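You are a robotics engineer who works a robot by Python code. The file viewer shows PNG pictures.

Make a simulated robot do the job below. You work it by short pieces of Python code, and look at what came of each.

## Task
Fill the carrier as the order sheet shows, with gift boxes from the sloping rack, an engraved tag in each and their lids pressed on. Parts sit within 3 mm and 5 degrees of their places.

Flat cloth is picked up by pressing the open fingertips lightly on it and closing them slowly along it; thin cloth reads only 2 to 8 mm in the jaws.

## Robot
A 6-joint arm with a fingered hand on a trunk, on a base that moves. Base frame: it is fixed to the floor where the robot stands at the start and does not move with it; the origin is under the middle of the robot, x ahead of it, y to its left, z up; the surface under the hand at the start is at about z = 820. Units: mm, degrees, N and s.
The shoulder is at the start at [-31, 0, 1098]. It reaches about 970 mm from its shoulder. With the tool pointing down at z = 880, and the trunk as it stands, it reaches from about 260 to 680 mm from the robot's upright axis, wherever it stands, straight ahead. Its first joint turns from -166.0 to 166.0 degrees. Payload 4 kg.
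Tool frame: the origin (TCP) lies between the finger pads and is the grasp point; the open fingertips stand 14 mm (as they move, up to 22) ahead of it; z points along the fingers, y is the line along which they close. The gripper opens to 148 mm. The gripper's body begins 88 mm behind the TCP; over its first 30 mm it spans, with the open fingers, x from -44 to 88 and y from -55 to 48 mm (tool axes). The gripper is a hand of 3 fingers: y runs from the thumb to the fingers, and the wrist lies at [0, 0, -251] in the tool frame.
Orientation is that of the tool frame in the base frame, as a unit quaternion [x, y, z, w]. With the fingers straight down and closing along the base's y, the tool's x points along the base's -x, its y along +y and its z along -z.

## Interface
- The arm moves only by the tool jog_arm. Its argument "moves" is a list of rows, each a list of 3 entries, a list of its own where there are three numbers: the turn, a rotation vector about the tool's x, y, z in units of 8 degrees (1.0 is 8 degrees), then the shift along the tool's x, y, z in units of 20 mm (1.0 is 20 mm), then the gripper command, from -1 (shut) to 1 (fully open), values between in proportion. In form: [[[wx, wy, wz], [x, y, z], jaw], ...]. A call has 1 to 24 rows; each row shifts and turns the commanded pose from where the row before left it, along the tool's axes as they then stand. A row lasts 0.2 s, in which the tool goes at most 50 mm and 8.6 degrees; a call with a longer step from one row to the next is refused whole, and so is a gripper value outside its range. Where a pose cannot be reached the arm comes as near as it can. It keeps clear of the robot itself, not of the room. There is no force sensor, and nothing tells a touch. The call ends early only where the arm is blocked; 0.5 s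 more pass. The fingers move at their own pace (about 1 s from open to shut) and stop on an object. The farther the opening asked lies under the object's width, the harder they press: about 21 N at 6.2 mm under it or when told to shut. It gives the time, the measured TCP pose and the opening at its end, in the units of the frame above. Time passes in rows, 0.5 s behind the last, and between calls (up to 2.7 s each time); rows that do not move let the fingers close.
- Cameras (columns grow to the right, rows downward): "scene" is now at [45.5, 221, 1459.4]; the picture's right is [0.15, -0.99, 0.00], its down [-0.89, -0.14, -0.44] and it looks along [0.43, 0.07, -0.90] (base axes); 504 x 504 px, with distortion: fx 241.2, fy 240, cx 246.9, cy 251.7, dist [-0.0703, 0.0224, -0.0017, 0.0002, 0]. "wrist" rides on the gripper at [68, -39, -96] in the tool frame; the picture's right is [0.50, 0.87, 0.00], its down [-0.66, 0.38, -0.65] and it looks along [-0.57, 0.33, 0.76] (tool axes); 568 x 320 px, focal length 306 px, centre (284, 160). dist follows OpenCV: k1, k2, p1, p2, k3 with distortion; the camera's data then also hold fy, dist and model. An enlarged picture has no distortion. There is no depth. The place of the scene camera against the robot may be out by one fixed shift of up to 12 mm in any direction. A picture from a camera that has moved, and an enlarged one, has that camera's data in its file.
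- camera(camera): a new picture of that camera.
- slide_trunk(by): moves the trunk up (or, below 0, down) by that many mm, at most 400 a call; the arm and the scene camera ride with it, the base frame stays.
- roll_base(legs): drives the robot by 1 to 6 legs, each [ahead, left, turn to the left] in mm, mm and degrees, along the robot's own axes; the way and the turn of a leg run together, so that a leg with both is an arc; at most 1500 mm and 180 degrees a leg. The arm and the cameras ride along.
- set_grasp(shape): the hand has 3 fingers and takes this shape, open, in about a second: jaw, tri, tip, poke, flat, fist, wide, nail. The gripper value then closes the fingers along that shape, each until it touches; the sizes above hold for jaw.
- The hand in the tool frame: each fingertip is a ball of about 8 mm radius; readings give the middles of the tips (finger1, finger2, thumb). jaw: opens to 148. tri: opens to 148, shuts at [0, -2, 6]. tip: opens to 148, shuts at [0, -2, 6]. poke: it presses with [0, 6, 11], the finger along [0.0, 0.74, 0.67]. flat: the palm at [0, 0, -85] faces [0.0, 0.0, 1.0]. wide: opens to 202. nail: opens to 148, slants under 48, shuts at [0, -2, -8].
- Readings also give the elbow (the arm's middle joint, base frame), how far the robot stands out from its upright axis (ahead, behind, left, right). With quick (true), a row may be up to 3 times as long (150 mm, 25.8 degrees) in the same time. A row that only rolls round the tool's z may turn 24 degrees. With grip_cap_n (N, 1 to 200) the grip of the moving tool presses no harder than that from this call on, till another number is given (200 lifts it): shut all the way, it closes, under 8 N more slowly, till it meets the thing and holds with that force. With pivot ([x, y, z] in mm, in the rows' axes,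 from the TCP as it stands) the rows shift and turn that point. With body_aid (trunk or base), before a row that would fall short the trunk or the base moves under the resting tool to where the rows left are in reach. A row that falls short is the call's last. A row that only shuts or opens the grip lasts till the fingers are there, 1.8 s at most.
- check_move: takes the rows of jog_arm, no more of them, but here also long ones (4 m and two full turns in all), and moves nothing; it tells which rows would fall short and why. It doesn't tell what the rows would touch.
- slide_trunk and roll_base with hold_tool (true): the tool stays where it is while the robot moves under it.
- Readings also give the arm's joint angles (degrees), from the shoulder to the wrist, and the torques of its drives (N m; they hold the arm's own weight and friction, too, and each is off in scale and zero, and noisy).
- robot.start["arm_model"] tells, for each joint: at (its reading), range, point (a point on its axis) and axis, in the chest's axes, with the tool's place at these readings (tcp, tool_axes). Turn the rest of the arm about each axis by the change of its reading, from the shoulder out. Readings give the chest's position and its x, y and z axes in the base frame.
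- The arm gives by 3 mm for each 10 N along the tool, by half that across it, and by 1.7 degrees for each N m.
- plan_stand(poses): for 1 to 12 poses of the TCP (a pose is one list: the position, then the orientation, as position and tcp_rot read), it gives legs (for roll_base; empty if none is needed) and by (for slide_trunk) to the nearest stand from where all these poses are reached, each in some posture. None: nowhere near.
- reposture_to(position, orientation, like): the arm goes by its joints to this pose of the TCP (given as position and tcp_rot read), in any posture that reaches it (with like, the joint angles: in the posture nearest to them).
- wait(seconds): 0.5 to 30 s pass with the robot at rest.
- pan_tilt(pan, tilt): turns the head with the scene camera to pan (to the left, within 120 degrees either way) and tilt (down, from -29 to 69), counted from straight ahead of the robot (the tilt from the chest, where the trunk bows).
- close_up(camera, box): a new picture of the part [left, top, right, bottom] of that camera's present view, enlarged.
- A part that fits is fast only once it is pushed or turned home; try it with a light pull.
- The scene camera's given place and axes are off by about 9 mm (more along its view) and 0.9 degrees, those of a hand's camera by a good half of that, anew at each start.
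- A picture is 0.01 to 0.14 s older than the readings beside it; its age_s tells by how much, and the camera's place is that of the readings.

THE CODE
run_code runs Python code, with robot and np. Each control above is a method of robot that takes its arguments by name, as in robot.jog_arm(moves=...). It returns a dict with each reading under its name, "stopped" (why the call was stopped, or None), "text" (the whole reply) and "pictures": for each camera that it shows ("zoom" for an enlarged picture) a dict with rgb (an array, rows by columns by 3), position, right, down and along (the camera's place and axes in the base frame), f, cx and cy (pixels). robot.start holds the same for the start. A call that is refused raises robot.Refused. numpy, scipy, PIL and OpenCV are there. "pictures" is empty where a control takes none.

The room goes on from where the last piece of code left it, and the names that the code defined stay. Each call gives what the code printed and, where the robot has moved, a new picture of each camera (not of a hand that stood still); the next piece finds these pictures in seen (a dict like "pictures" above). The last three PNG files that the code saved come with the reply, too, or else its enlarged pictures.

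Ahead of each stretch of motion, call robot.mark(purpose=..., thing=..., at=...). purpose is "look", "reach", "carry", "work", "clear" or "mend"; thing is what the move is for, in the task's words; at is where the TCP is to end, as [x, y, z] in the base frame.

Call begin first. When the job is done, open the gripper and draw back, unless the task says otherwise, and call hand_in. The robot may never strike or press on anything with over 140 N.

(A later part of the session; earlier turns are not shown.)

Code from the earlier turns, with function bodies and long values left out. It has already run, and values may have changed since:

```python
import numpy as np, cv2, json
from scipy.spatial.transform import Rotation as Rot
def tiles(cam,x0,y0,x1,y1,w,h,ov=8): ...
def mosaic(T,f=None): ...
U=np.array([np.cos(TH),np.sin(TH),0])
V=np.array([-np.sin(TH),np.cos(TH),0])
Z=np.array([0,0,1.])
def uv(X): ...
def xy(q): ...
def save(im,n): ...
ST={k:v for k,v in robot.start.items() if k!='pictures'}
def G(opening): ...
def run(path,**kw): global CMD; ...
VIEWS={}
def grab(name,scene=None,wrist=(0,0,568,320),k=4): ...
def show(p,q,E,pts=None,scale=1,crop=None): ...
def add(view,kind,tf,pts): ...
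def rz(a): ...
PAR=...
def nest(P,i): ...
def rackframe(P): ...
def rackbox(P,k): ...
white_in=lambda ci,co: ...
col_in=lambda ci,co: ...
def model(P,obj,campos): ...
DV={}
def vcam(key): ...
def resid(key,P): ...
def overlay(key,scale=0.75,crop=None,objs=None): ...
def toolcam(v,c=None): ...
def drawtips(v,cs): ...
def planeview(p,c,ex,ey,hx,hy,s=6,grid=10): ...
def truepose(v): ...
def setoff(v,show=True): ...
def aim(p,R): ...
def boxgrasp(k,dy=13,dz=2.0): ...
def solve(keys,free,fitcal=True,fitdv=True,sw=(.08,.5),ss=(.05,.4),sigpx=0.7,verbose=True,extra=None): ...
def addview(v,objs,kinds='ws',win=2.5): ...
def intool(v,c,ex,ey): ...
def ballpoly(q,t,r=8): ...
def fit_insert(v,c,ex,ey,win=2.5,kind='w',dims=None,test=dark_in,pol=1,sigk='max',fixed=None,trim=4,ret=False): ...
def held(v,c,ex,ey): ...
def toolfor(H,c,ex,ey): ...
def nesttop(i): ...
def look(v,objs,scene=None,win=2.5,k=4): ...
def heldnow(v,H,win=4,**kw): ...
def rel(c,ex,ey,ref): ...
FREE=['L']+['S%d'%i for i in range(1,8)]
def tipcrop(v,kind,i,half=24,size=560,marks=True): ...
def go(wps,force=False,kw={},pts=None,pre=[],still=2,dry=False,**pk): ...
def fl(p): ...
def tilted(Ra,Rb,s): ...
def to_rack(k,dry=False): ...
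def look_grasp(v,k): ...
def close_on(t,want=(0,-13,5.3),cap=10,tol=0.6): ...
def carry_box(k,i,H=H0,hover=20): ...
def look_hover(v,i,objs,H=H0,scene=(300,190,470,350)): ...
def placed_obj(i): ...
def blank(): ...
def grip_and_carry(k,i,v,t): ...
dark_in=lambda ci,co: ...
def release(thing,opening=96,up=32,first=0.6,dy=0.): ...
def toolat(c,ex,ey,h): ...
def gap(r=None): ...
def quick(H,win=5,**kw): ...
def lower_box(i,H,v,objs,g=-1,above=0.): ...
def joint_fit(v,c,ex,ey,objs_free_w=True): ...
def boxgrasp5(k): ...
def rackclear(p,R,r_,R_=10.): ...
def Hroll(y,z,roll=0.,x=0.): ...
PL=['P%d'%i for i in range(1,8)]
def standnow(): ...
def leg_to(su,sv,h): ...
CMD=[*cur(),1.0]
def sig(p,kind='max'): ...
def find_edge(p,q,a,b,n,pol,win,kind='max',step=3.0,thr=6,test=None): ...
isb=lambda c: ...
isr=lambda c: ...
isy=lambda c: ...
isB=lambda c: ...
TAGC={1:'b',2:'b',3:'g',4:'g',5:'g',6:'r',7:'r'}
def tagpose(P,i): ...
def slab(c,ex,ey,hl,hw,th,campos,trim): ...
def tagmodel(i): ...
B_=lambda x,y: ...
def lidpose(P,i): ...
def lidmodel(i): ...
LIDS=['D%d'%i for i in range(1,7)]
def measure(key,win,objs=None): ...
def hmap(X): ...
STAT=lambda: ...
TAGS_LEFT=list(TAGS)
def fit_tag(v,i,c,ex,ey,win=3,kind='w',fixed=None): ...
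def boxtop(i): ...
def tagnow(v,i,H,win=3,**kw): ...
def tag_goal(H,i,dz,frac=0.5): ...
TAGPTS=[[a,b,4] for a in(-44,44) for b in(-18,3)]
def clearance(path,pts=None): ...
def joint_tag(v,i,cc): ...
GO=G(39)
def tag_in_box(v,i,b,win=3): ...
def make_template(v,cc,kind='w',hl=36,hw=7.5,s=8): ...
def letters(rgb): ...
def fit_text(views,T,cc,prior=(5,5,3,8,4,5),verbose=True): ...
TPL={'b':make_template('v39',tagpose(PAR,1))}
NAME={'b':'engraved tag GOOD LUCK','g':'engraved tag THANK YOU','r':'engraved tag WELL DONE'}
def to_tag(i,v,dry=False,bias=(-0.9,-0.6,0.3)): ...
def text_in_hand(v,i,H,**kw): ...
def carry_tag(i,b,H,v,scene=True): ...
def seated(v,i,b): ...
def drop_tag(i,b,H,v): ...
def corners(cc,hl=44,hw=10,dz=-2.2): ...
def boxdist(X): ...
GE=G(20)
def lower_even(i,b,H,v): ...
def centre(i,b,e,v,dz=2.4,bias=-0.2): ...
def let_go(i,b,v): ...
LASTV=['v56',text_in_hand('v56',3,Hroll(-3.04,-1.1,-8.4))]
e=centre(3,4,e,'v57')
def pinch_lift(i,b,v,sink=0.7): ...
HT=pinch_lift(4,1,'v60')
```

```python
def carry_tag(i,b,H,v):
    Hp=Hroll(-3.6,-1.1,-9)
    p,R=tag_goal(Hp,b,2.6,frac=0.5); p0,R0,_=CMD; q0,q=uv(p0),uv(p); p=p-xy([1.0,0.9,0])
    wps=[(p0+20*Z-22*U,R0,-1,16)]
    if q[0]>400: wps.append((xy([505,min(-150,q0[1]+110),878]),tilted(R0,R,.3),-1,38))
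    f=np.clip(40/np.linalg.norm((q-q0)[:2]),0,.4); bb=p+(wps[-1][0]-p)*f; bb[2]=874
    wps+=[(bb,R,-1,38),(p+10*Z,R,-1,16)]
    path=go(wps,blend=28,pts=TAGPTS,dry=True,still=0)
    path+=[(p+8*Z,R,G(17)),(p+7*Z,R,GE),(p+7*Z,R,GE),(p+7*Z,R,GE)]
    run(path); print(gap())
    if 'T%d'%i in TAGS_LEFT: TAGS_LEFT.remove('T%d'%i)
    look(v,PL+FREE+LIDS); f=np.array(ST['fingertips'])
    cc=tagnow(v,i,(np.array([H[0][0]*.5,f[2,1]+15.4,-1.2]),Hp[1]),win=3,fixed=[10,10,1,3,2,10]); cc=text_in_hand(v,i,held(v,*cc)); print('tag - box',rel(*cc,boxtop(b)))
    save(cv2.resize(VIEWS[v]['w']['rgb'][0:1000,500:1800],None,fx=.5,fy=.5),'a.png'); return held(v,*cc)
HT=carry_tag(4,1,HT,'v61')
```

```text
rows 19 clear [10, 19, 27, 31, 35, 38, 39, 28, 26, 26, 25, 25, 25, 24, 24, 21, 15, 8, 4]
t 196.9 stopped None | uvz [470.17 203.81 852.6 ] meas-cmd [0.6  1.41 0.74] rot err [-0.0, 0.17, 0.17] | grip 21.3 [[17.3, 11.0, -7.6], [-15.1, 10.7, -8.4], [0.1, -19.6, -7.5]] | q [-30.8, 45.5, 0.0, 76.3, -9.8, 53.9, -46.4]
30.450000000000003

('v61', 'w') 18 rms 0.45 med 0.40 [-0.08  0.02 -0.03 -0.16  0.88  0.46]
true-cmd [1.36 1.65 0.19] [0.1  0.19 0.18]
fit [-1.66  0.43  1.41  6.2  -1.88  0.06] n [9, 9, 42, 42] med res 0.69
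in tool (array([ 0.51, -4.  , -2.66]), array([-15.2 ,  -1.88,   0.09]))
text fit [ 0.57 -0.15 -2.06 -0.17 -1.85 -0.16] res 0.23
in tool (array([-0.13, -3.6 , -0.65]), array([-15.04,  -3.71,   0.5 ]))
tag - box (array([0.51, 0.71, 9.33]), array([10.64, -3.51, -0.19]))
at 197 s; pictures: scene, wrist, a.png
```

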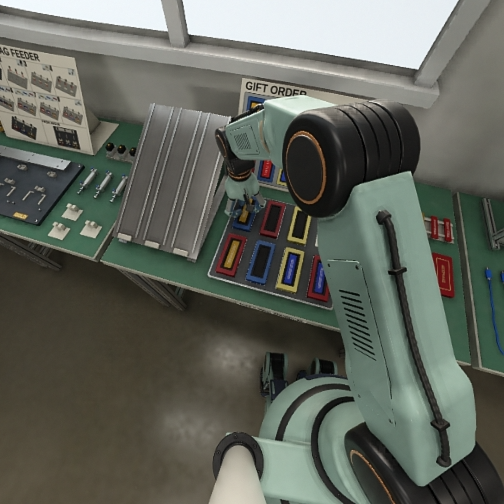

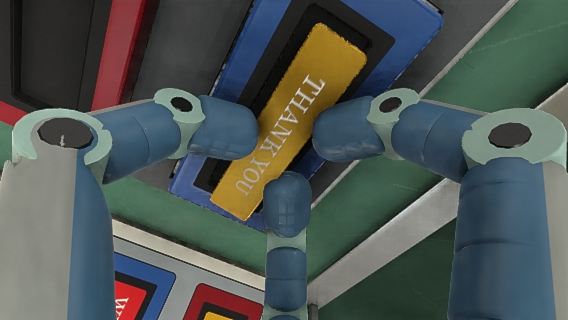

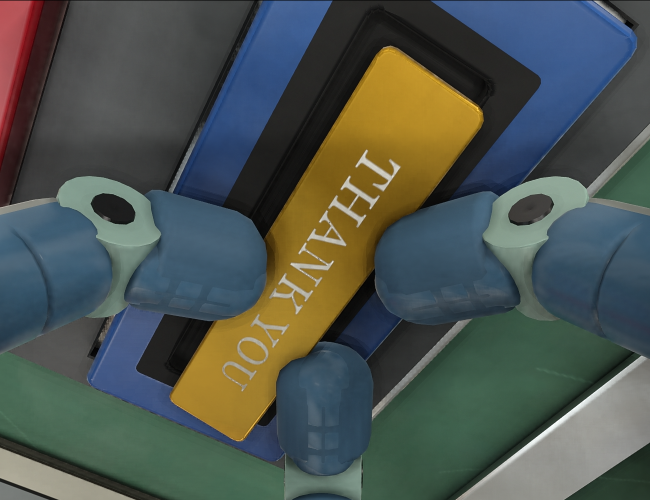

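```python
def lower_tag(i,b,H,v,bias=0.3,dz=2.7):
    roll=abs(np.degrees(Rot.from_matrix(H[1]@np.diag([-1.,1,-1])).as_rotvec()[0])); frac=min(0.5,4.5/max(roll,1e-3))
    p,R=aim(*tag_goal(H,b,dz,frac=frac)); p=p+bias*V; g=CMD[2]
    go([(p+3*Z,R,g,4),(p,R,g,3)],blend=1,ease=False,still=3,pts=TAGPTS)
    look(v,PL+FREE+LIDS); cc=text_in_hand(v,i,H); e=rel(*cc,boxtop(b)); print('tag - box',e,ST['joint torques'])
    if abs(e[0][0])<0.9 and abs(e[0][1]-bias)<0.8 and abs(e[1][2])<1.0: return let_go(i,b,v+'b')
    LASTV[:]=[v,cc]; print('NOT RELEASED'); return e
e=lower_tag(4,1,HT,'v62')
```

```text
rows 2 clear [-4, -7]
t 198.4 stopped None | uvz [471.09 203.72 847.1 ] meas-cmd [2.08 1.73 1.87] rot err [-0.22, -0.29, 0.02] | grip 20.8 [[16.1, 10.3, -7.2], [-15.7, 9.2, -8.2], [0.6, -20.6, -7.1]] | q [-30.1, 47.6, 0.0, 73.1, -7.4, 57.3, -48.9]

('v62', 'w') 14 rms 0.54 med 0.41 [ 0.01 -0.07 -0.03 -0.17  1.24  0.03]
true-cmd [1.58 1.16 0.76] [-0.12 -0.33  0.04]
text fit [ 0.57 -0.37 -0.02 -0.7  -3.04 -0.12] res 0.25
in tool (array([-0.7 , -3.97, -0.57]), array([-14.33,  -6.71,   1.04]))
tag - box (array([ 0.77, -0.56,  3.2 ]), array([ 9.6 , -3.53, -0.82])) [-1.17, -22.26, -0.34, -5.11, -0.04, 0.11, 0.09]
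NOT RELEASED
at 198 s; pictures: scene, wrist, 2190_zoom.png, 2191_zoom.png, 2192_zoom.png
```

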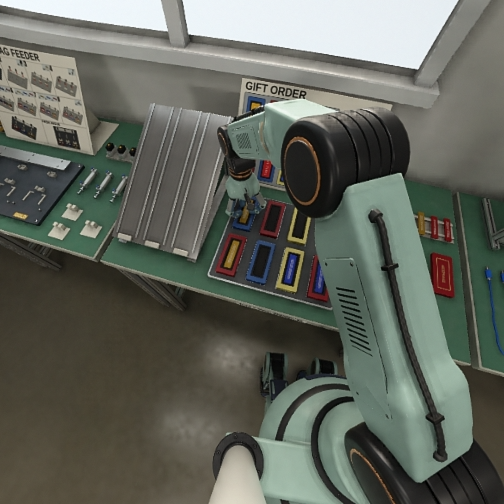

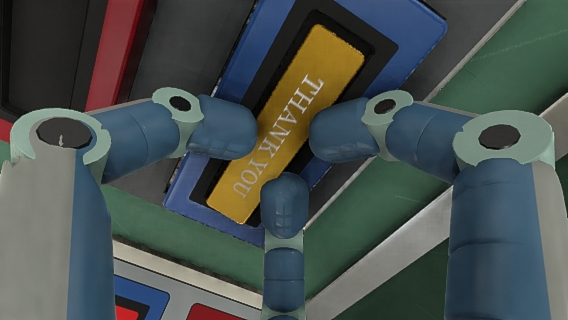

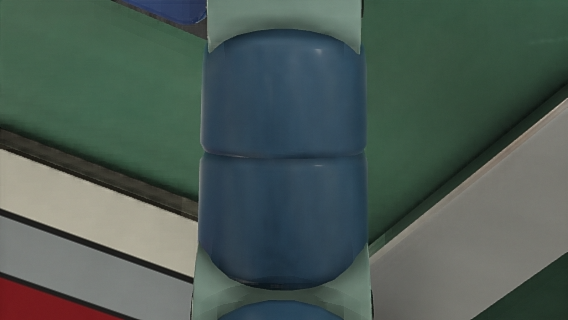

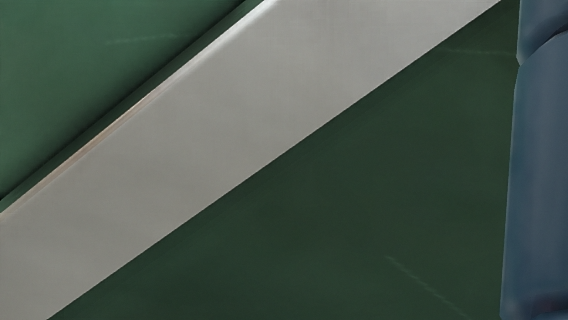

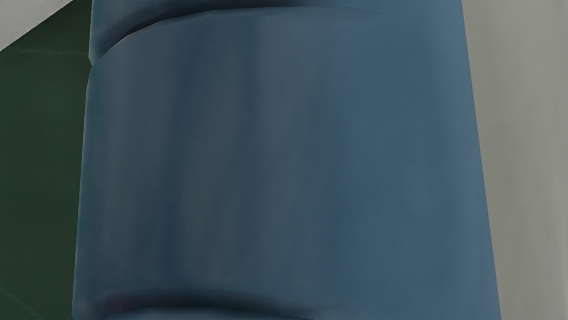

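```python
def centre(i,b,e,v,bias=0.3,up=0.):
    H=held(LASTV[0],*LASTV[1]); p0,R0,g0=CMD; c=LASTV[1][0]; Rz=rz(-e[1][2]); pt=truepose(LASTV[0])[0]
    p1=p0-xy([e[0][0],e[0][1]-bias,-up])+(Rz@(pt-c)-(pt-c)); R1=Rz@R0
    run([(p1,R1,g0)]*3)
    look(v,PL+FREE+LIDS); cc=text_in_hand(v,i,H); e=rel(*cc,boxtop(b)); print('tag - box',e,ST['joint torques']); LASTV[:]=[v,cc]; return e
e=centre(4,1,e,'v63',up=0.6)
if abs(e[0][0])<0.9 and abs(e[0][1]-0.3)<0.8 and abs(e[1][2])<1.0: let_go(4,1,'v64')
else: blank()
```

```text
t 199.5 stopped None | uvz [469.28 204.32 846.7 ] meas-cmd [1.1  1.49 0.87] rot err [-0.27, -0.01, 0.13] | grip 17.1 [[14.5, 5.8, -9.7], [-15.9, 5.1, -7.6], [0.4, -13.6, -12.4]] | q [-30.2, 47.7, 0.0, 72.7, -7.4, 57.7, -49.7]

('v63', 'w') 9 rms 0.47 med 0.59 [-0.01 -0.02 -0.05  0.1   0.71  0.33]
true-cmd [1.66 1.5  0.52] [-0.21 -0.13  0.15]
text fit [-17.93   1.86  43.25  25.18  44.07  -5.28] res 0.58
in tool (array([ 22.2 , -12.22, -40.6 ]), array([-39.16,  38.03,  -0.77]))
tag - box (array([-20.25,  -4.63,  45.44]), array([34.21, 41.49, -0.8 ])) [-0.85, -22.53, -0.11, -5.12, -0.1, 0.18, 0.03]
at 200 s; pictures: scene, wrist, a.png
```

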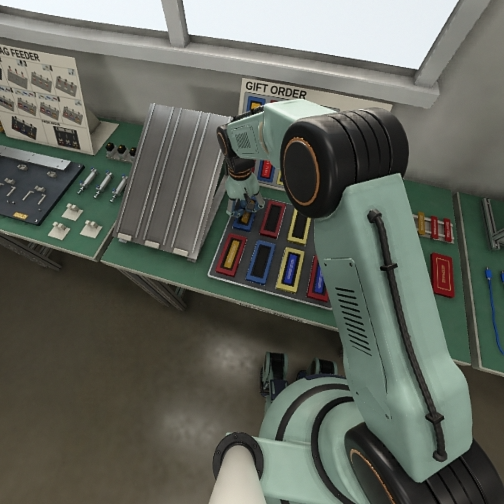

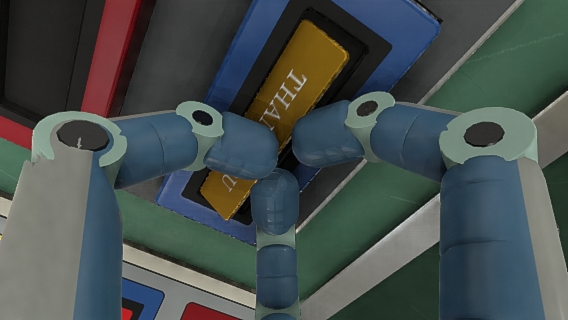

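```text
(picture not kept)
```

```python
save(VIEWS['v63']['w']['rgb'][0:1000,600:1700],'a.png')
d=mosaic(tiles('scene',205,170,289,254,84,84,12)); save(cv2.resize(d['rgb'],None,fx=1.5,fy=1.5,interpolation=cv2.INTER_CUBIC),'b.png')
q=vcam(('v63','w'))
```

```text
at 200 s; pictures: a.png, b.png
```

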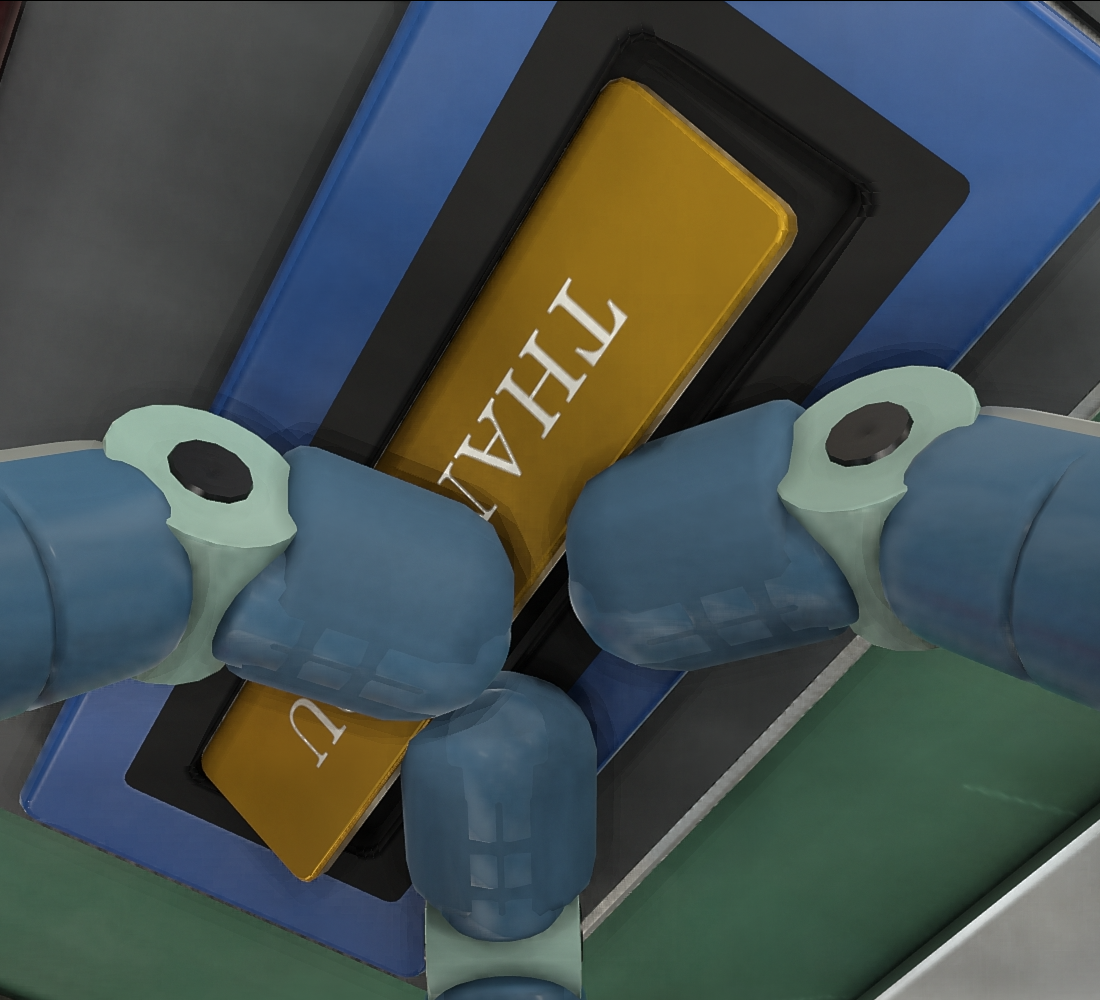

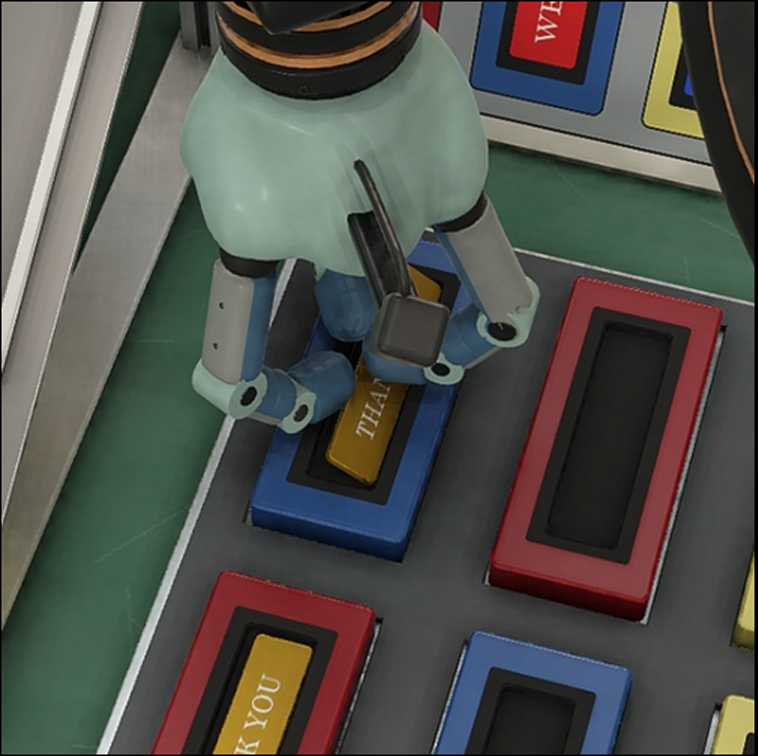

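```python
d=grab('tmp64',k=3)
save(cv2.resize(d['w']['rgb'],None,fx=.7,fy=.7),'a.png')
print(ST['fingertips'],gap(),uv(np.array(ST['position'])))
print(GO,GE)
```

```text
[[14.5, 5.8, -9.7], [-15.9, 5.1, -7.6], [0.4, -13.6, -12.4]] 19.049999999999997 [469.28 204.32 846.7 ]
-0.472972972972973 -0.7297297297297297
at 200 s; pictures: a.png
```

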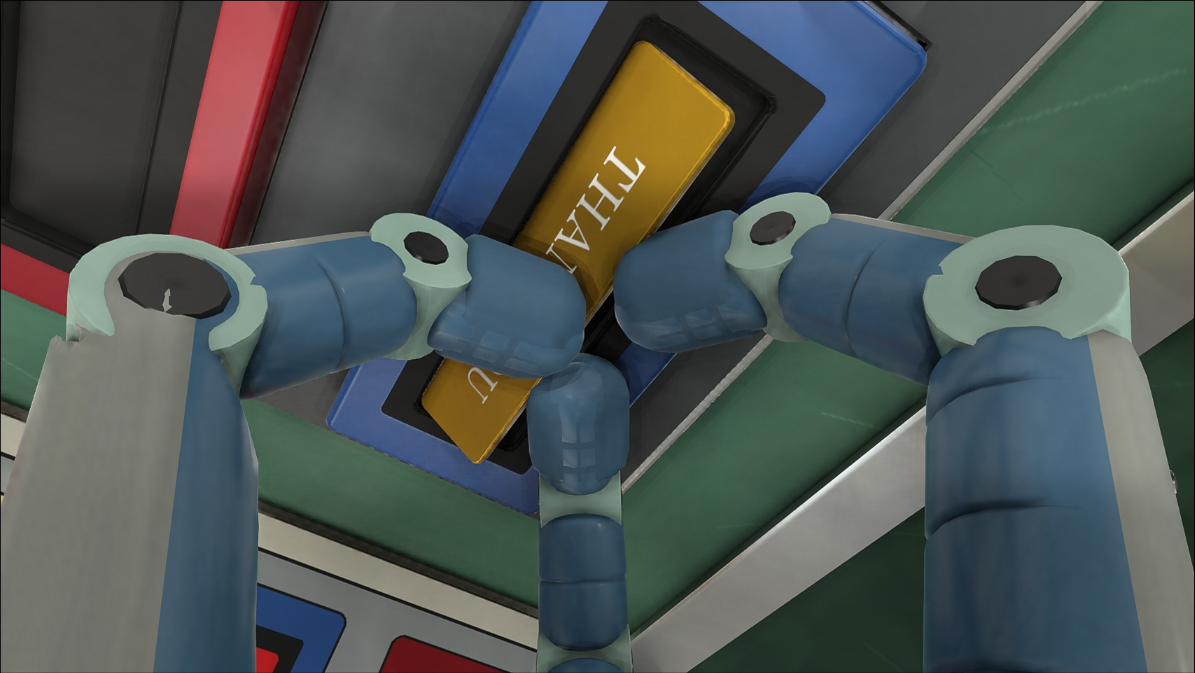

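```python
e=let_go(4,1,'v64')
```

```text
t 201.7 stopped None | uvz [468.46 204.38 871.5 ] meas-cmd [0.28 1.55 0.67] rot err [-0.27, -0.01, 0.13] | grip 39.4 [[23.8, 13.2, -8.2], [-24.5, 14.2, -8.3], [-0.1, -28.2, -7.8]] | q [-30.4, 45.6, 0.0, 72.6, -7.2, 60.0, -49.8]

('v64', 'w') 22 rms 2.87 med 0.34 [-0.07 -0.    0.03  0.23  0.3  -0.25]
true-cmd [1.07 1.33 0.1 ] [-0.15 -0.15  0.11]
fit [ 1.42 -2.52  0.7   0.2  -0.02 -0.53] n [9, 9, 55, 43] med res 0.15
text fit [ 0.04 -0.26 -0.68 -0.43  0.   -0.1 ] res 0.21
tag in box 1 (array([ 1.45, -2.78, -1.98]), array([-0.23, -0.02, -0.63]))
at 202 s; pictures: scene, wrist, a.png
```

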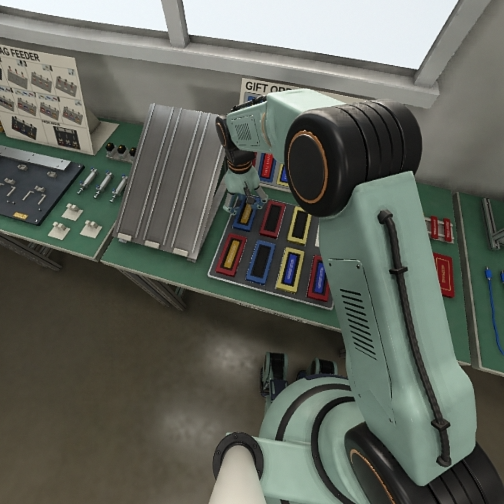

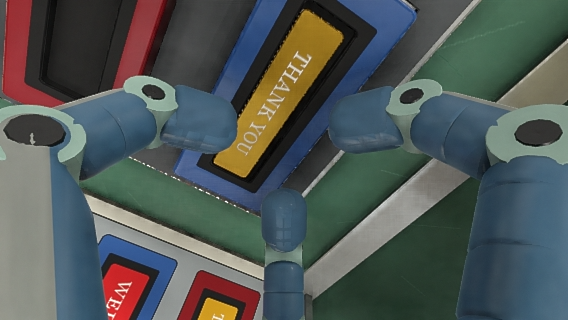

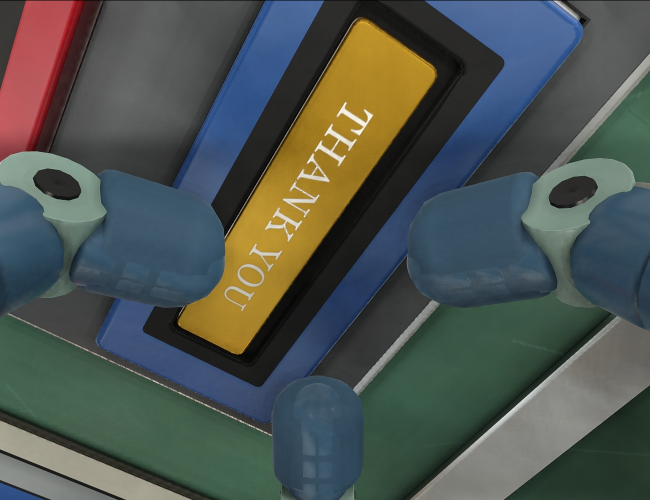

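```python
v='v64'
c,ex,ey=boxtop(1)
bb=fit_insert(v,c,ex,ey,win=3,fixed=[5,5,.3,.3,.3,5])
print('box vs model',rel(*bb,boxtop(1)), 'box vs nest',rel(*bb,nest(PAR,1)))
c0=fit_tag(v,4,bb[0]-2.0*Z,bb[1],bb[2],win=3,fixed=[5,5,.3,1,1,5]); cc=fit_text([(v,'w')],TPL[TAGC[4]],c0); print('tag vs box',rel(*cc,bb))
q=vcam((v,'w'))
im=np.hstack([planeview(q,c,ex,ey,70,35,s=7),planeview(q,c-2*Z,ex,ey,70,35,s=7)])
save(im,'a.png')
```

```text
fit [-0.09 -1.42  0.27  0.02 -0.03 -0.46] n [13, 7, 46, 26] med res 0.02
box vs model (array([-0.09, -1.42,  0.27]), array([ 0.02, -0.03, -0.46])) box vs nest (array([ 0.28, -0.99, 10.82]), array([ 0.02, -0.03, -0.02]))
fit [ 1.51 -1.09  0.43  0.19  0.   -0.07] n [9, 9, 55, 43] med res 0.15
text fit [ 0.04 -0.26 -0.68 -0.44  0.   -0.1 ] res 0.21
tag vs box (array([ 1.55, -1.34, -2.25]), array([-0.25,  0.01, -0.17]))
at 202 s; pictures: a.png
```

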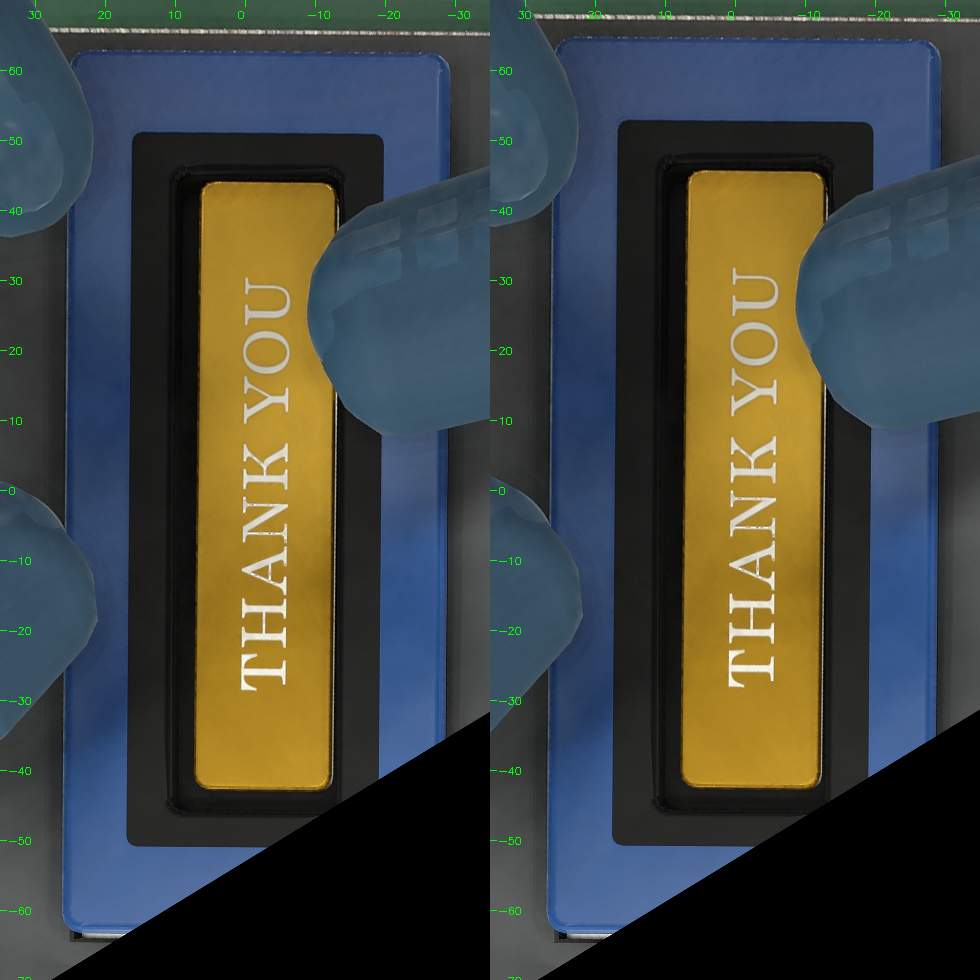

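```python
PAR['P1a'],PAR['P1b'],PAR['P1r']=0.28,-0.99,-0.02
print(TAGS_LEFT,TAGC,FREE,PL,LIDS)
t=to_tag(5,'v65',bias=(-1.3,-0.5,0.1))
save(cv2.resize(VIEWS['v65']['w']['rgb'][0:1000,500:1800],None,fx=.5,fy=.5),'a.png')
```

```text
['T5', 'T6', 'T7'] {1: 'b', 2: 'b', 3: 'g', 4: 'g', 5: 'g', 6: 'r', 7: 'r'} ['L', 'S1', 'S2', 'S3', 'S4', 'S5', 'S6', 'S7'] ['P1', 'P2', 'P3', 'P4', 'P5', 'P6', 'P7'] ['D1', 'D2', 'D3', 'D4', 'D5', 'D6']
rows 18 clear [24, 30, 31, 31, 30, 30, 30, 30, 42, 42, 42, 42, 36, 26, 14, 2, -2, -4]
t 206.0 stopped None | uvz [ 595.92 -345.15  834.4 ] meas-cmd [1.44 2.14 2.84] rot err [-0.32, 0.17, 0.51] | grip 39.1 [[23.8, 13.2, -8.2], [-24.5, 14.2, -8.3], [-0.1, -28.2, -7.8]] | q [25.0, 50.6, 0.0, 68.2, 4.2, 53.3, -109.6]

('v65', 'w') 24 rms 0.59 med 0.34 [-0.03  0.07  0.05 -0.09 -0.82  1.73]
true-cmd [1.38 0.59 0.47] [-0.26  0.21  0.38]
tag in tool (array([ 0.12, -5.59, -0.6 ]), array([-0.26, -0.2 ,  0.38])) [1.97, -23.79, -0.15, -5.81, 0.04, 0.04, 0.09]
at 206 s; pictures: scene, wrist, a.png
```

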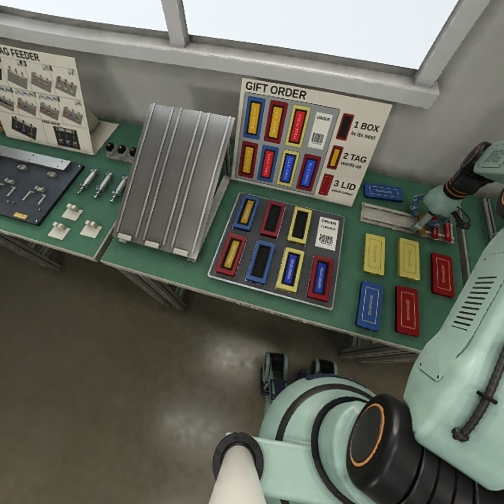

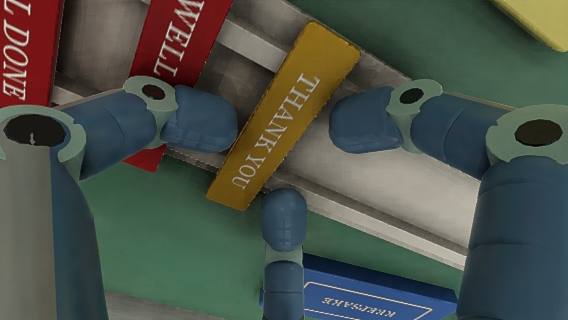

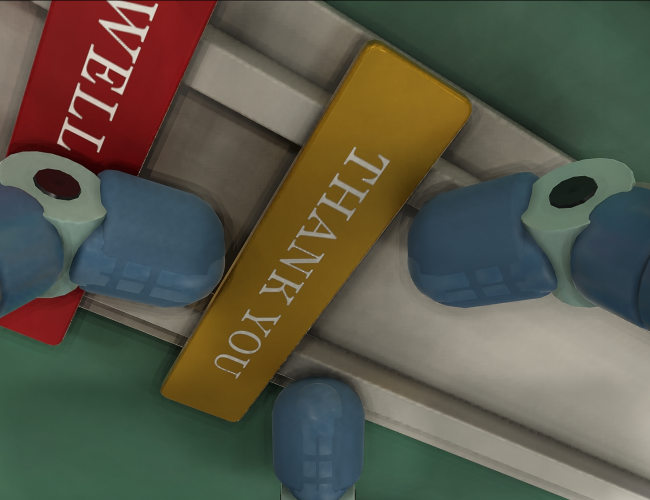

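```python
HT=pinch_lift(5,2,'v66',sink=1.5)
```

```text
t 207.9 stopped None | uvz [ 597.03 -345.62  832.1 ] meas-cmd [2.55 1.67 2.04] rot err [-0.32, 0.17, 0.51] | grip 20.0 [[5.9, 6.2, -7.2], [-18.2, 9.8, -8.4], [-0.1, -25.1, -8.2]] | q [25.0, 50.7, 0.0, 68.2, 4.2, 53.2, -109.5]
33.1
t 208.8 stopped None | uvz [ 596.81 -345.97  843.4 ] meas-cmd [2.32 1.32 0.34] rot err [-0.32, 0.17, 0.51] | grip 18.4 [[4.7, 5.7, -9.4], [-14.4, 8.0, -10.0], [0.2, -24.2, -6.8]] | q [25.1, 49.7, 0.0, 68.1, 4.2, 54.3, -109.6]
31.049999999999997
fit [ 2.34  1.03  1.35  3.68 -1.74  0.36] n [6, 9, 47, 42] med res 0.32
in tool (array([-2.34, -7.95, -2.46]), array([-10.68,  -1.77,  -0.26]))
text fit [ 0.06 -0.18 -0.88  0.74 -0.95 -0.13] res 0.13
in tool (array([-2.43, -7.96, -1.56]), array([-11.43,  -2.7 ,  -0.05]))
at 209 s; pictures: scene, wrist, a.png
```

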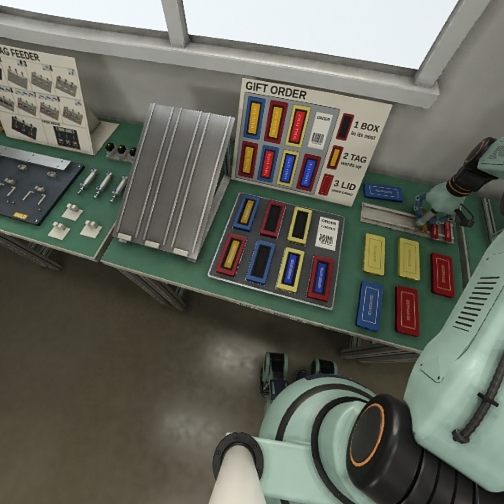

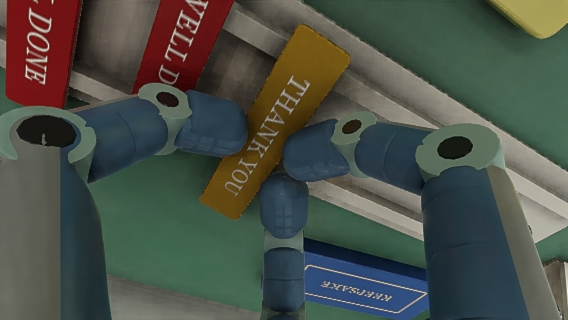

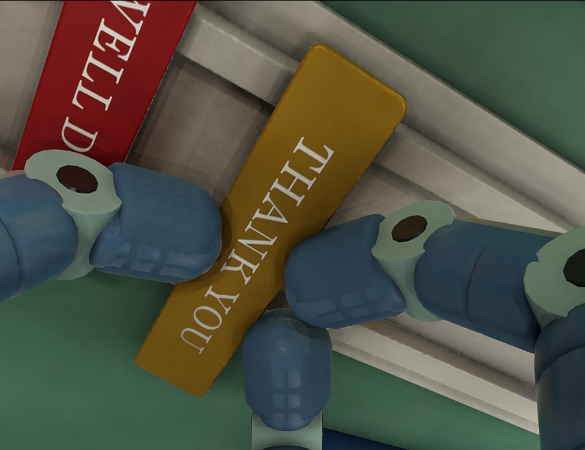

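```python
def tag_goal(H,i,dz,frac=0.5,pf=0.5):
    c,ex,ey=boxtop(i); rv=Rot.from_matrix(H[1]@np.diag([-1.,1,-1])).as_rotvec(); rv[0]*=frac; rv[1]*=pf
    H2=(H[0],Rot.from_rotvec(rv).as_matrix()@np.diag([-1.,1,-1])); return toolfor(H2,c+dz*Z,ex,ey)
def lower_tag(i,b,H,v,bias=0.3,dz=3.2,rmax=3.3):
    roll=abs(np.degrees(Rot.from_matrix(H[1]@np.diag([-1.,1,-1])).as_rotvec()[0])); frac=min(0.5,rmax/max(roll,1e-3))
    p,R=aim(*tag_goal(H,b,dz,frac=frac)); p=p+bias*V; g=CMD[2]
    go([(p+3*Z,R,g,4),(p,R,g,3)],blend=1,ease=False,still=3,pts=TAGPTS)
    look(v,PL+FREE+LIDS); cc=text_in_hand(v,i,H); e=rel(*cc,boxtop(b)); print('tag - box',e,ST['joint torques'])
    if abs(e[0][0])<0.95 and abs(e[0][1]-bias)<0.9 and abs(e[1][2])<1.0: return let_go(i,b,v+'b')
    LASTV[:]=[v,cc]; print('NOT RELEASED'); return e
HT=carry_tag(5,2,HT,'v67')
```

```text
rows 18 clear [9, 18, 26, 31, 35, 38, 39, 39, 38, 26, 25, 25, 24, 24, 22, 15, 8, 4]
t 213.6 stopped None | uvz [472.31 118.37 852.3 ] meas-cmd [2.47 1.9  0.44] rot err [0.13, 0.25, 0.04] | grip 20.4 [[17.7, 10.7, -8.1], [-14.8, 9.5, -7.3], [0.2, -18.9, -6.8]] | q [-23.8, 38.7, 0.0, 89.7, -10.1, 46.3, -51.9]
29.0

('v67', 'w') 22 rms 0.55 med 0.22 [ 0.06 -0.04  0.02 -0.08 -0.08  0.84]
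true-cmd [1.54 1.05 0.3 ] [ 0.04  0.08 -0.  ]
fit [-1.14 -0.3   1.35  5.14 -2.02 -0.2 ] n [9, 8, 41, 42] med res 0.48
in tool (array([-0.07, -4.01, -2.49]), array([-14.14,  -2.  ,   0.35]))
text fit [ 0.64 -0.05 -2.19 -0.53 -1.46 -0.12] res 0.23
in tool (array([-0.79, -3.53, -0.38]), array([-13.61,  -3.44,   0.66]))
tag - box (array([1.33, 0.16, 9.17]), array([ 9.15, -3.38, -0.54]))
at 214 s; pictures: scene, wrist, a.png
```

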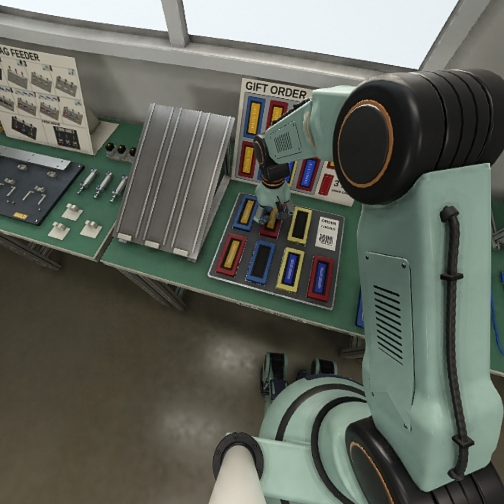

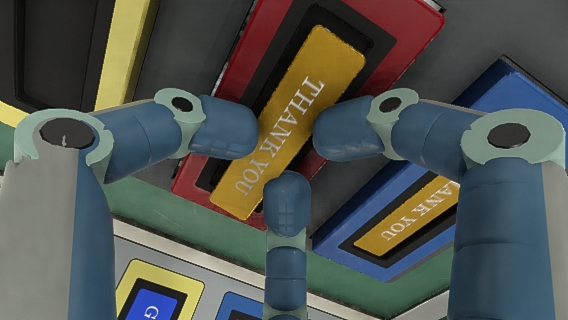

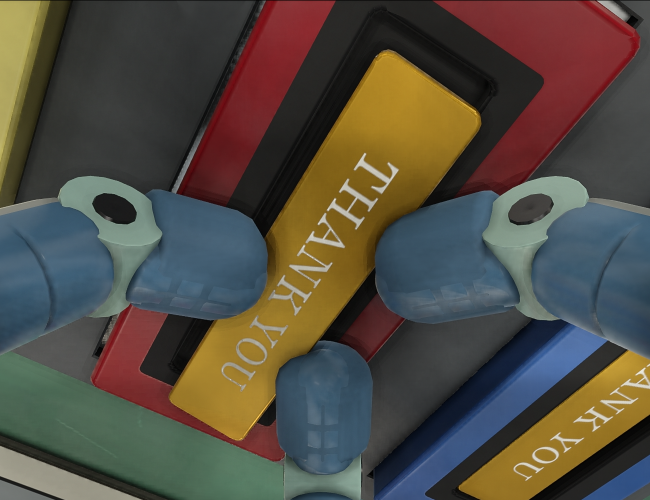

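```python
e=lower_tag(5,2,HT,'v68',dz=3.5)
```

```text
rows 2 clear [-2, -5]
t 215.1 stopped None | uvz [469.87 118.02 845.7 ] meas-cmd [ 1.43  1.42 -0.58] rot err [-0.09, 0.09, 0.31] | grip 21.5 [[16.8, 12.0, -6.7], [-15.4, 10.6, -8.7], [-0.1, -20.3, -7.2]] | q [-23.1, 39.6, 0.0, 88.9, -7.7, 46.8, -55.2]

('v68', 'w') 22 rms 0.56 med 0.43 [-0.01 -0.08 -0.06  0.29  0.19  1.31]
true-cmd [1.76 0.94 0.14] [-0.19  0.08  0.34]
text fit [ 0.41 -0.03 -0.13 -6.22  1.86 -0.  ] res 0.19
in tool (array([-1.21, -3.54, -0.27]), array([-7.4 , -1.54,  0.63]))
tag - box (array([0.66, 0.19, 3.24]), array([3.86, 0.22, 0.31])) [-0.9, -21.32, -0.23, -5.03, 0.04, 0.09, 0.08]
t 217.2 stopped None | uvz [469.72 118.18 871.1 ] meas-cmd [ 1.27  1.57 -0.18] rot err [-0.09, 0.09, 0.31] | grip 39.1 [[23.9, 14.5, -8.8], [-23.9, 13.7, -7.9], [0.1, -27.0, -7.9]] | q [-23.3, 37.1, 0.0, 88.8, -7.4, 49.4, -55.5]

('v68b', 'w') 36 rms 0.61 med 0.31 [-0.09 -0.   -0.06 -0.04 -0.51  0.5 ]
true-cmd [1.76 0.84 0.6 ] [-0.13 -0.01  0.29]
fit [ 0.11 -1.52  0.68  0.22  0.2   0.14] n [9, 9, 55, 44] med res 0.19
text fit [-0.06 -0.25 -0.7  -0.45 -0.17 -0.15] res 0.23
tag in box 2 (array([ 0.05, -1.77, -2.02]), array([-0.22,  0.03, -0.01]))
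at 217 s; pictures: scene, wrist, a.png
```

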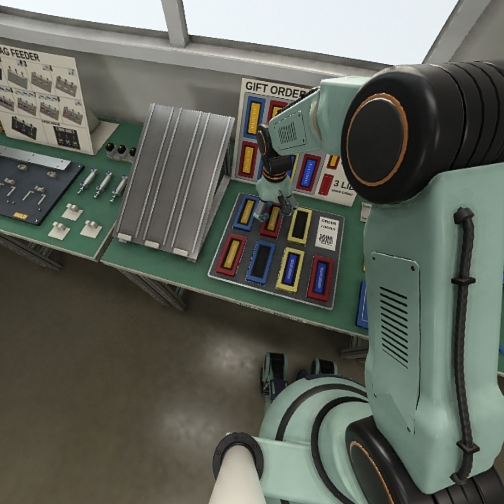

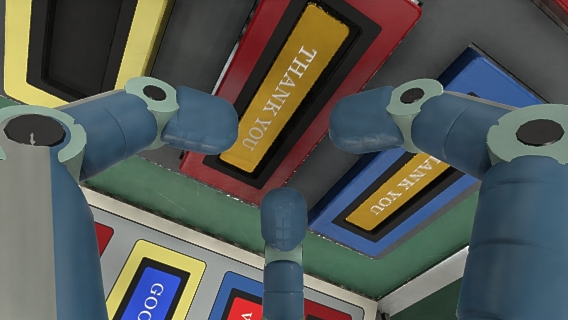

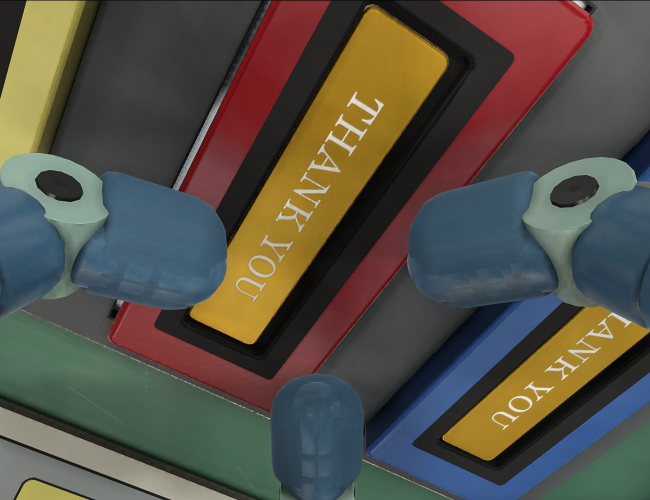

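```python
t=to_tag(6,'v69',bias=(-1.4,-0.5,-0.5))
save(cv2.resize(VIEWS['v69']['w']['rgb'][0:1000,500:1800],None,fx=.5,fy=.5),'a.png')
cc=fit_tag('v69',6,*tagpose(PAR,6),win=2,fixed=[5,5,.2,.3,.3,5]); print(rel(*cc,tagpose(PAR,6)))
TPL['r']=make_template('v69',cc)
save(np.hstack([TPL['g'][2],TPL['r'][2],TPL['b'][2]]),'b.png')
```

```text
rows 17 clear [25, 31, 32, 31, 31, 31, 43, 42, 42, 42, 42, 36, 25, 13, 1, -2, -5]
t 221.3 stopped None | uvz [ 594.37 -387.84  831.4 ] meas-cmd [3.34 1.59 0.44] rot err [-0.11, 0.02, 0.0] | grip 39.2 [[23.9, 13.1, -7.8], [-23.7, 13.4, -7.3], [0.1, -27.0, -7.9]] | q [28.7, 52.9, 0.0, 64.1, 5.1, 55.3, -112.0]

('v69', 'w') 22 rms 1.18 med 0.37 [-0.04 -0.07 -0.03  0.08 -0.75 -0.11]
true-cmd [2.23 0.36 0.06] [-0.14 -0.09  0.05]
tag in tool (array([ 0.84, -5.39, -1.63]), array([-0.13,  0.1 ,  0.05])) [2.07, -23.25, 0.15, -4.97, -0.01, 0.15, 0.04]
fit [ 0.24  0.36 -0.69 -0.41 -0.5  -0.08] n [9, 8, 55, 47] med res 0.24
(array([ 0.24,  0.36, -0.69]), array([-0.41, -0.5 , -0.08]))
at 221 s; pictures: scene, wrist, a.png, b.png
```

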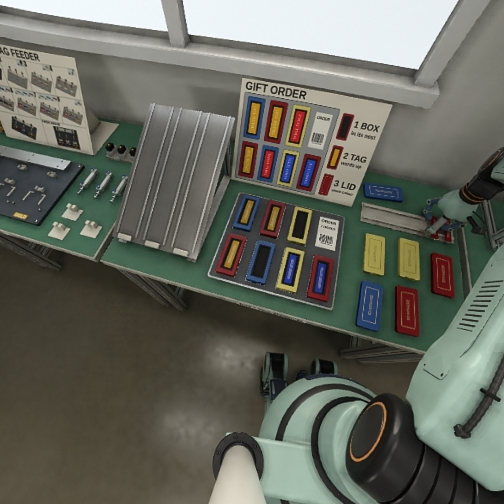

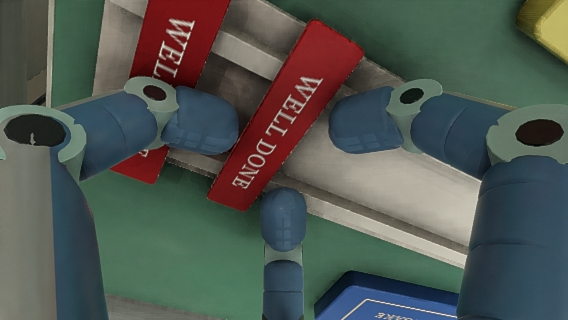

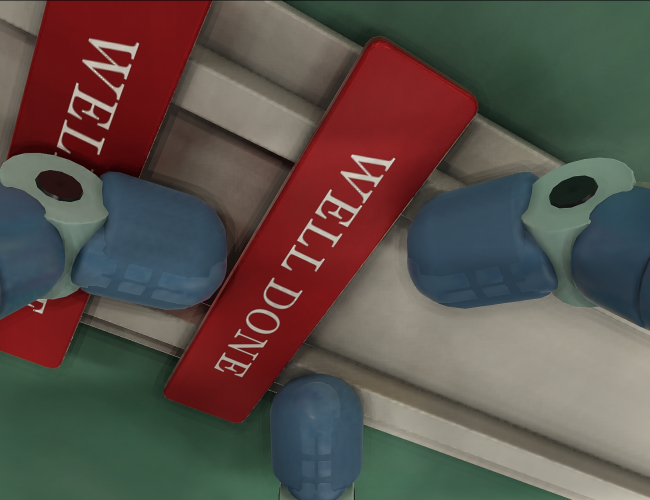

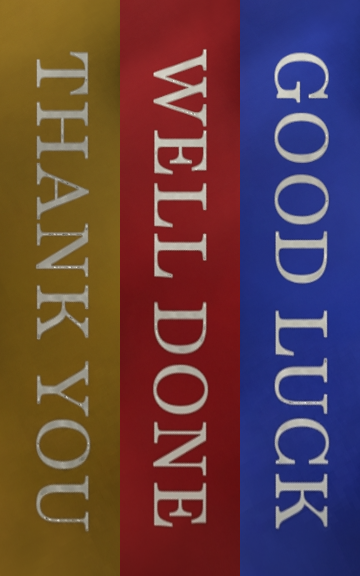

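```python
TPL['r']=make_template('v69',tagpose(PAR,6))
HT=pinch_lift(6,3,'v70',sink=0.7)
```

```text
t 223.0 stopped None | uvz [ 593.32 -387.49  830.9 ] meas-cmd [2.29 1.93 0.64] rot err [-0.11, 0.02, 0.0] | grip 23.0 [[10.6, 6.8, -6.6], [-18.8, 10.8, -8.5], [0.3, -24.5, -8.0]] | q [28.7, 52.9, 0.0, 64.3, 5.0, 55.2, -111.9]
33.3
t 223.8 stopped None | uvz [ 594.24 -386.95  843.5 ] meas-cmd [3.21 2.47 0.24] rot err [-0.11, 0.02, 0.0] | grip 18.8 [[4.4, 6.1, -8.4], [-15.0, 8.4, -10.2], [0.4, -23.8, -6.1]] | q [28.8, 51.6, 0.0, 64.5, 5.0, 56.2, -111.9]
31.05
fit [ 2.21  0.82  1.18  5.36 -2.86  0.03] n [6, 9, 47, 42] med res 0.23
in tool (array([-2.21, -7.73, -2.27]), array([-12.36,  -2.86,   0.14]))
text fit [ 0.36 -0.09 -0.95  0.98 -0.9  -0.09] res 0.10
in tool (array([-2.62, -7.61, -1.34]), array([-13.35,  -3.75,   0.3 ]))
at 224 s; pictures: scene, wrist, a.png
```

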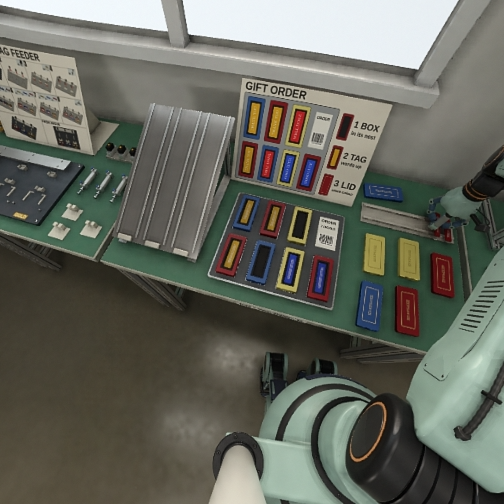

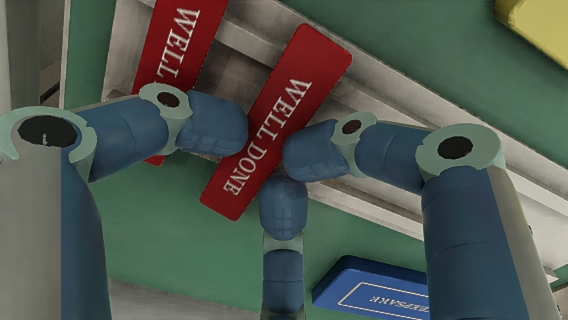

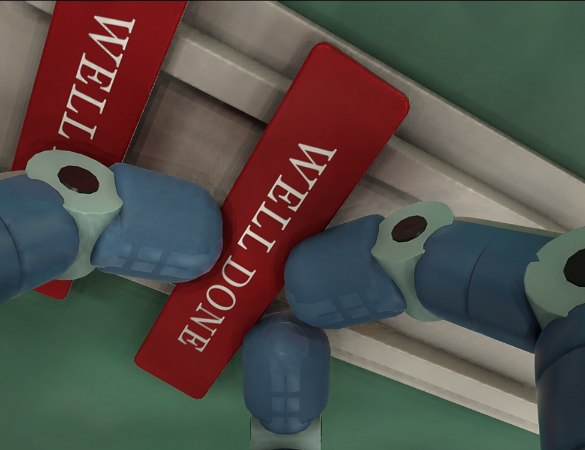

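```python
HT=carry_tag(6,3,HT,'v71')
```

```text
rows 17 clear [10, 18, 26, 30, 35, 38, 39, 38, 38, 37, 25, 24, 24, 22, 15, 8, 4]
t 228.1 stopped None | uvz [471.32  33.33 853.4 ] meas-cmd [1.37 2.45 1.54] rot err [-0.12, 0.16, -0.03] | grip 19.3 [[14.0, 8.4, -7.6], [-16.2, 8.0, -9.0], [0.2, -17.8, -8.0]] | q [-15.8, 34.1, 0.0, 98.7, -10.2, 41.2, -58.9]
26.0

('v71', 'w') 26 rms 0.22 med 0.16 [-0.01 -0.04 -0.05 -0.13  0.1   0.74]
true-cmd [1.36 1.59 0.13] [-0.26  0.16 -0.02]
fit [-0.04 -0.48 -0.    0.    0.02 -4.95] n [0, 0, 0, 8] med res 3.83
in tool (array([-1.27, -2.87, -1.12]), array([-9.  ,  0.41,  4.94]))
text fit [ 48.02  17.27 -80.5  -80.63 -33.29 -17.59] res 0.18
in tool (array([-50.58,  22.63,  76.36]), array([ 73.52, -27.54,  23.37]))
tag - box (array([ 50.72,  20.38, -69.76]), array([-78.15, -28.62, -22.32]))
at 228 s; pictures: scene, wrist, a.png
```

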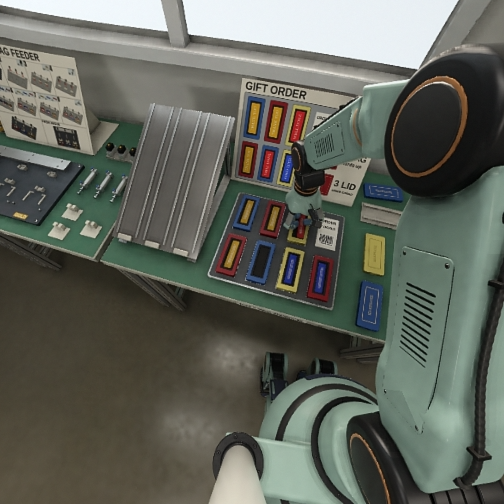

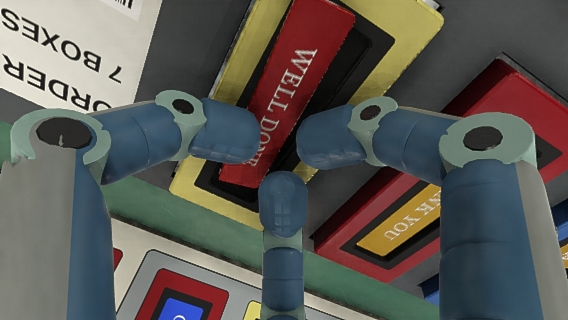

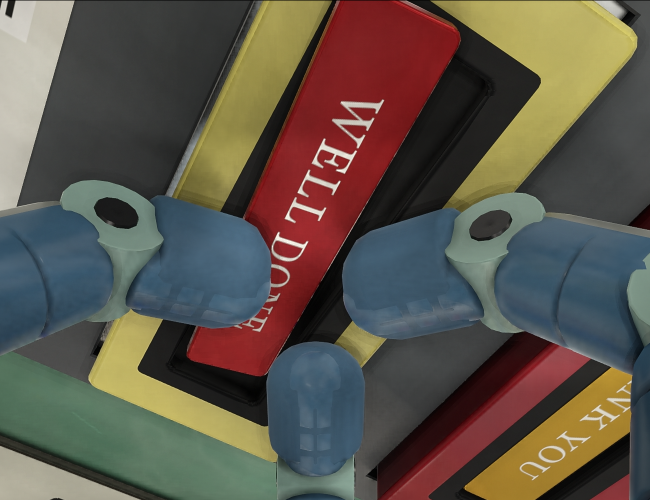

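```python
v='v71'; c,ex,ey=boxtop(3); q=vcam((v,'w'))
im=np.hstack([planeview(q,c,ex,ey,70,35,s=7),planeview(q,c+2.1*Z,ex,ey,70,35,s=7)])
save(im,'a.png')
```

```text
at 228 s; pictures: a.png
```

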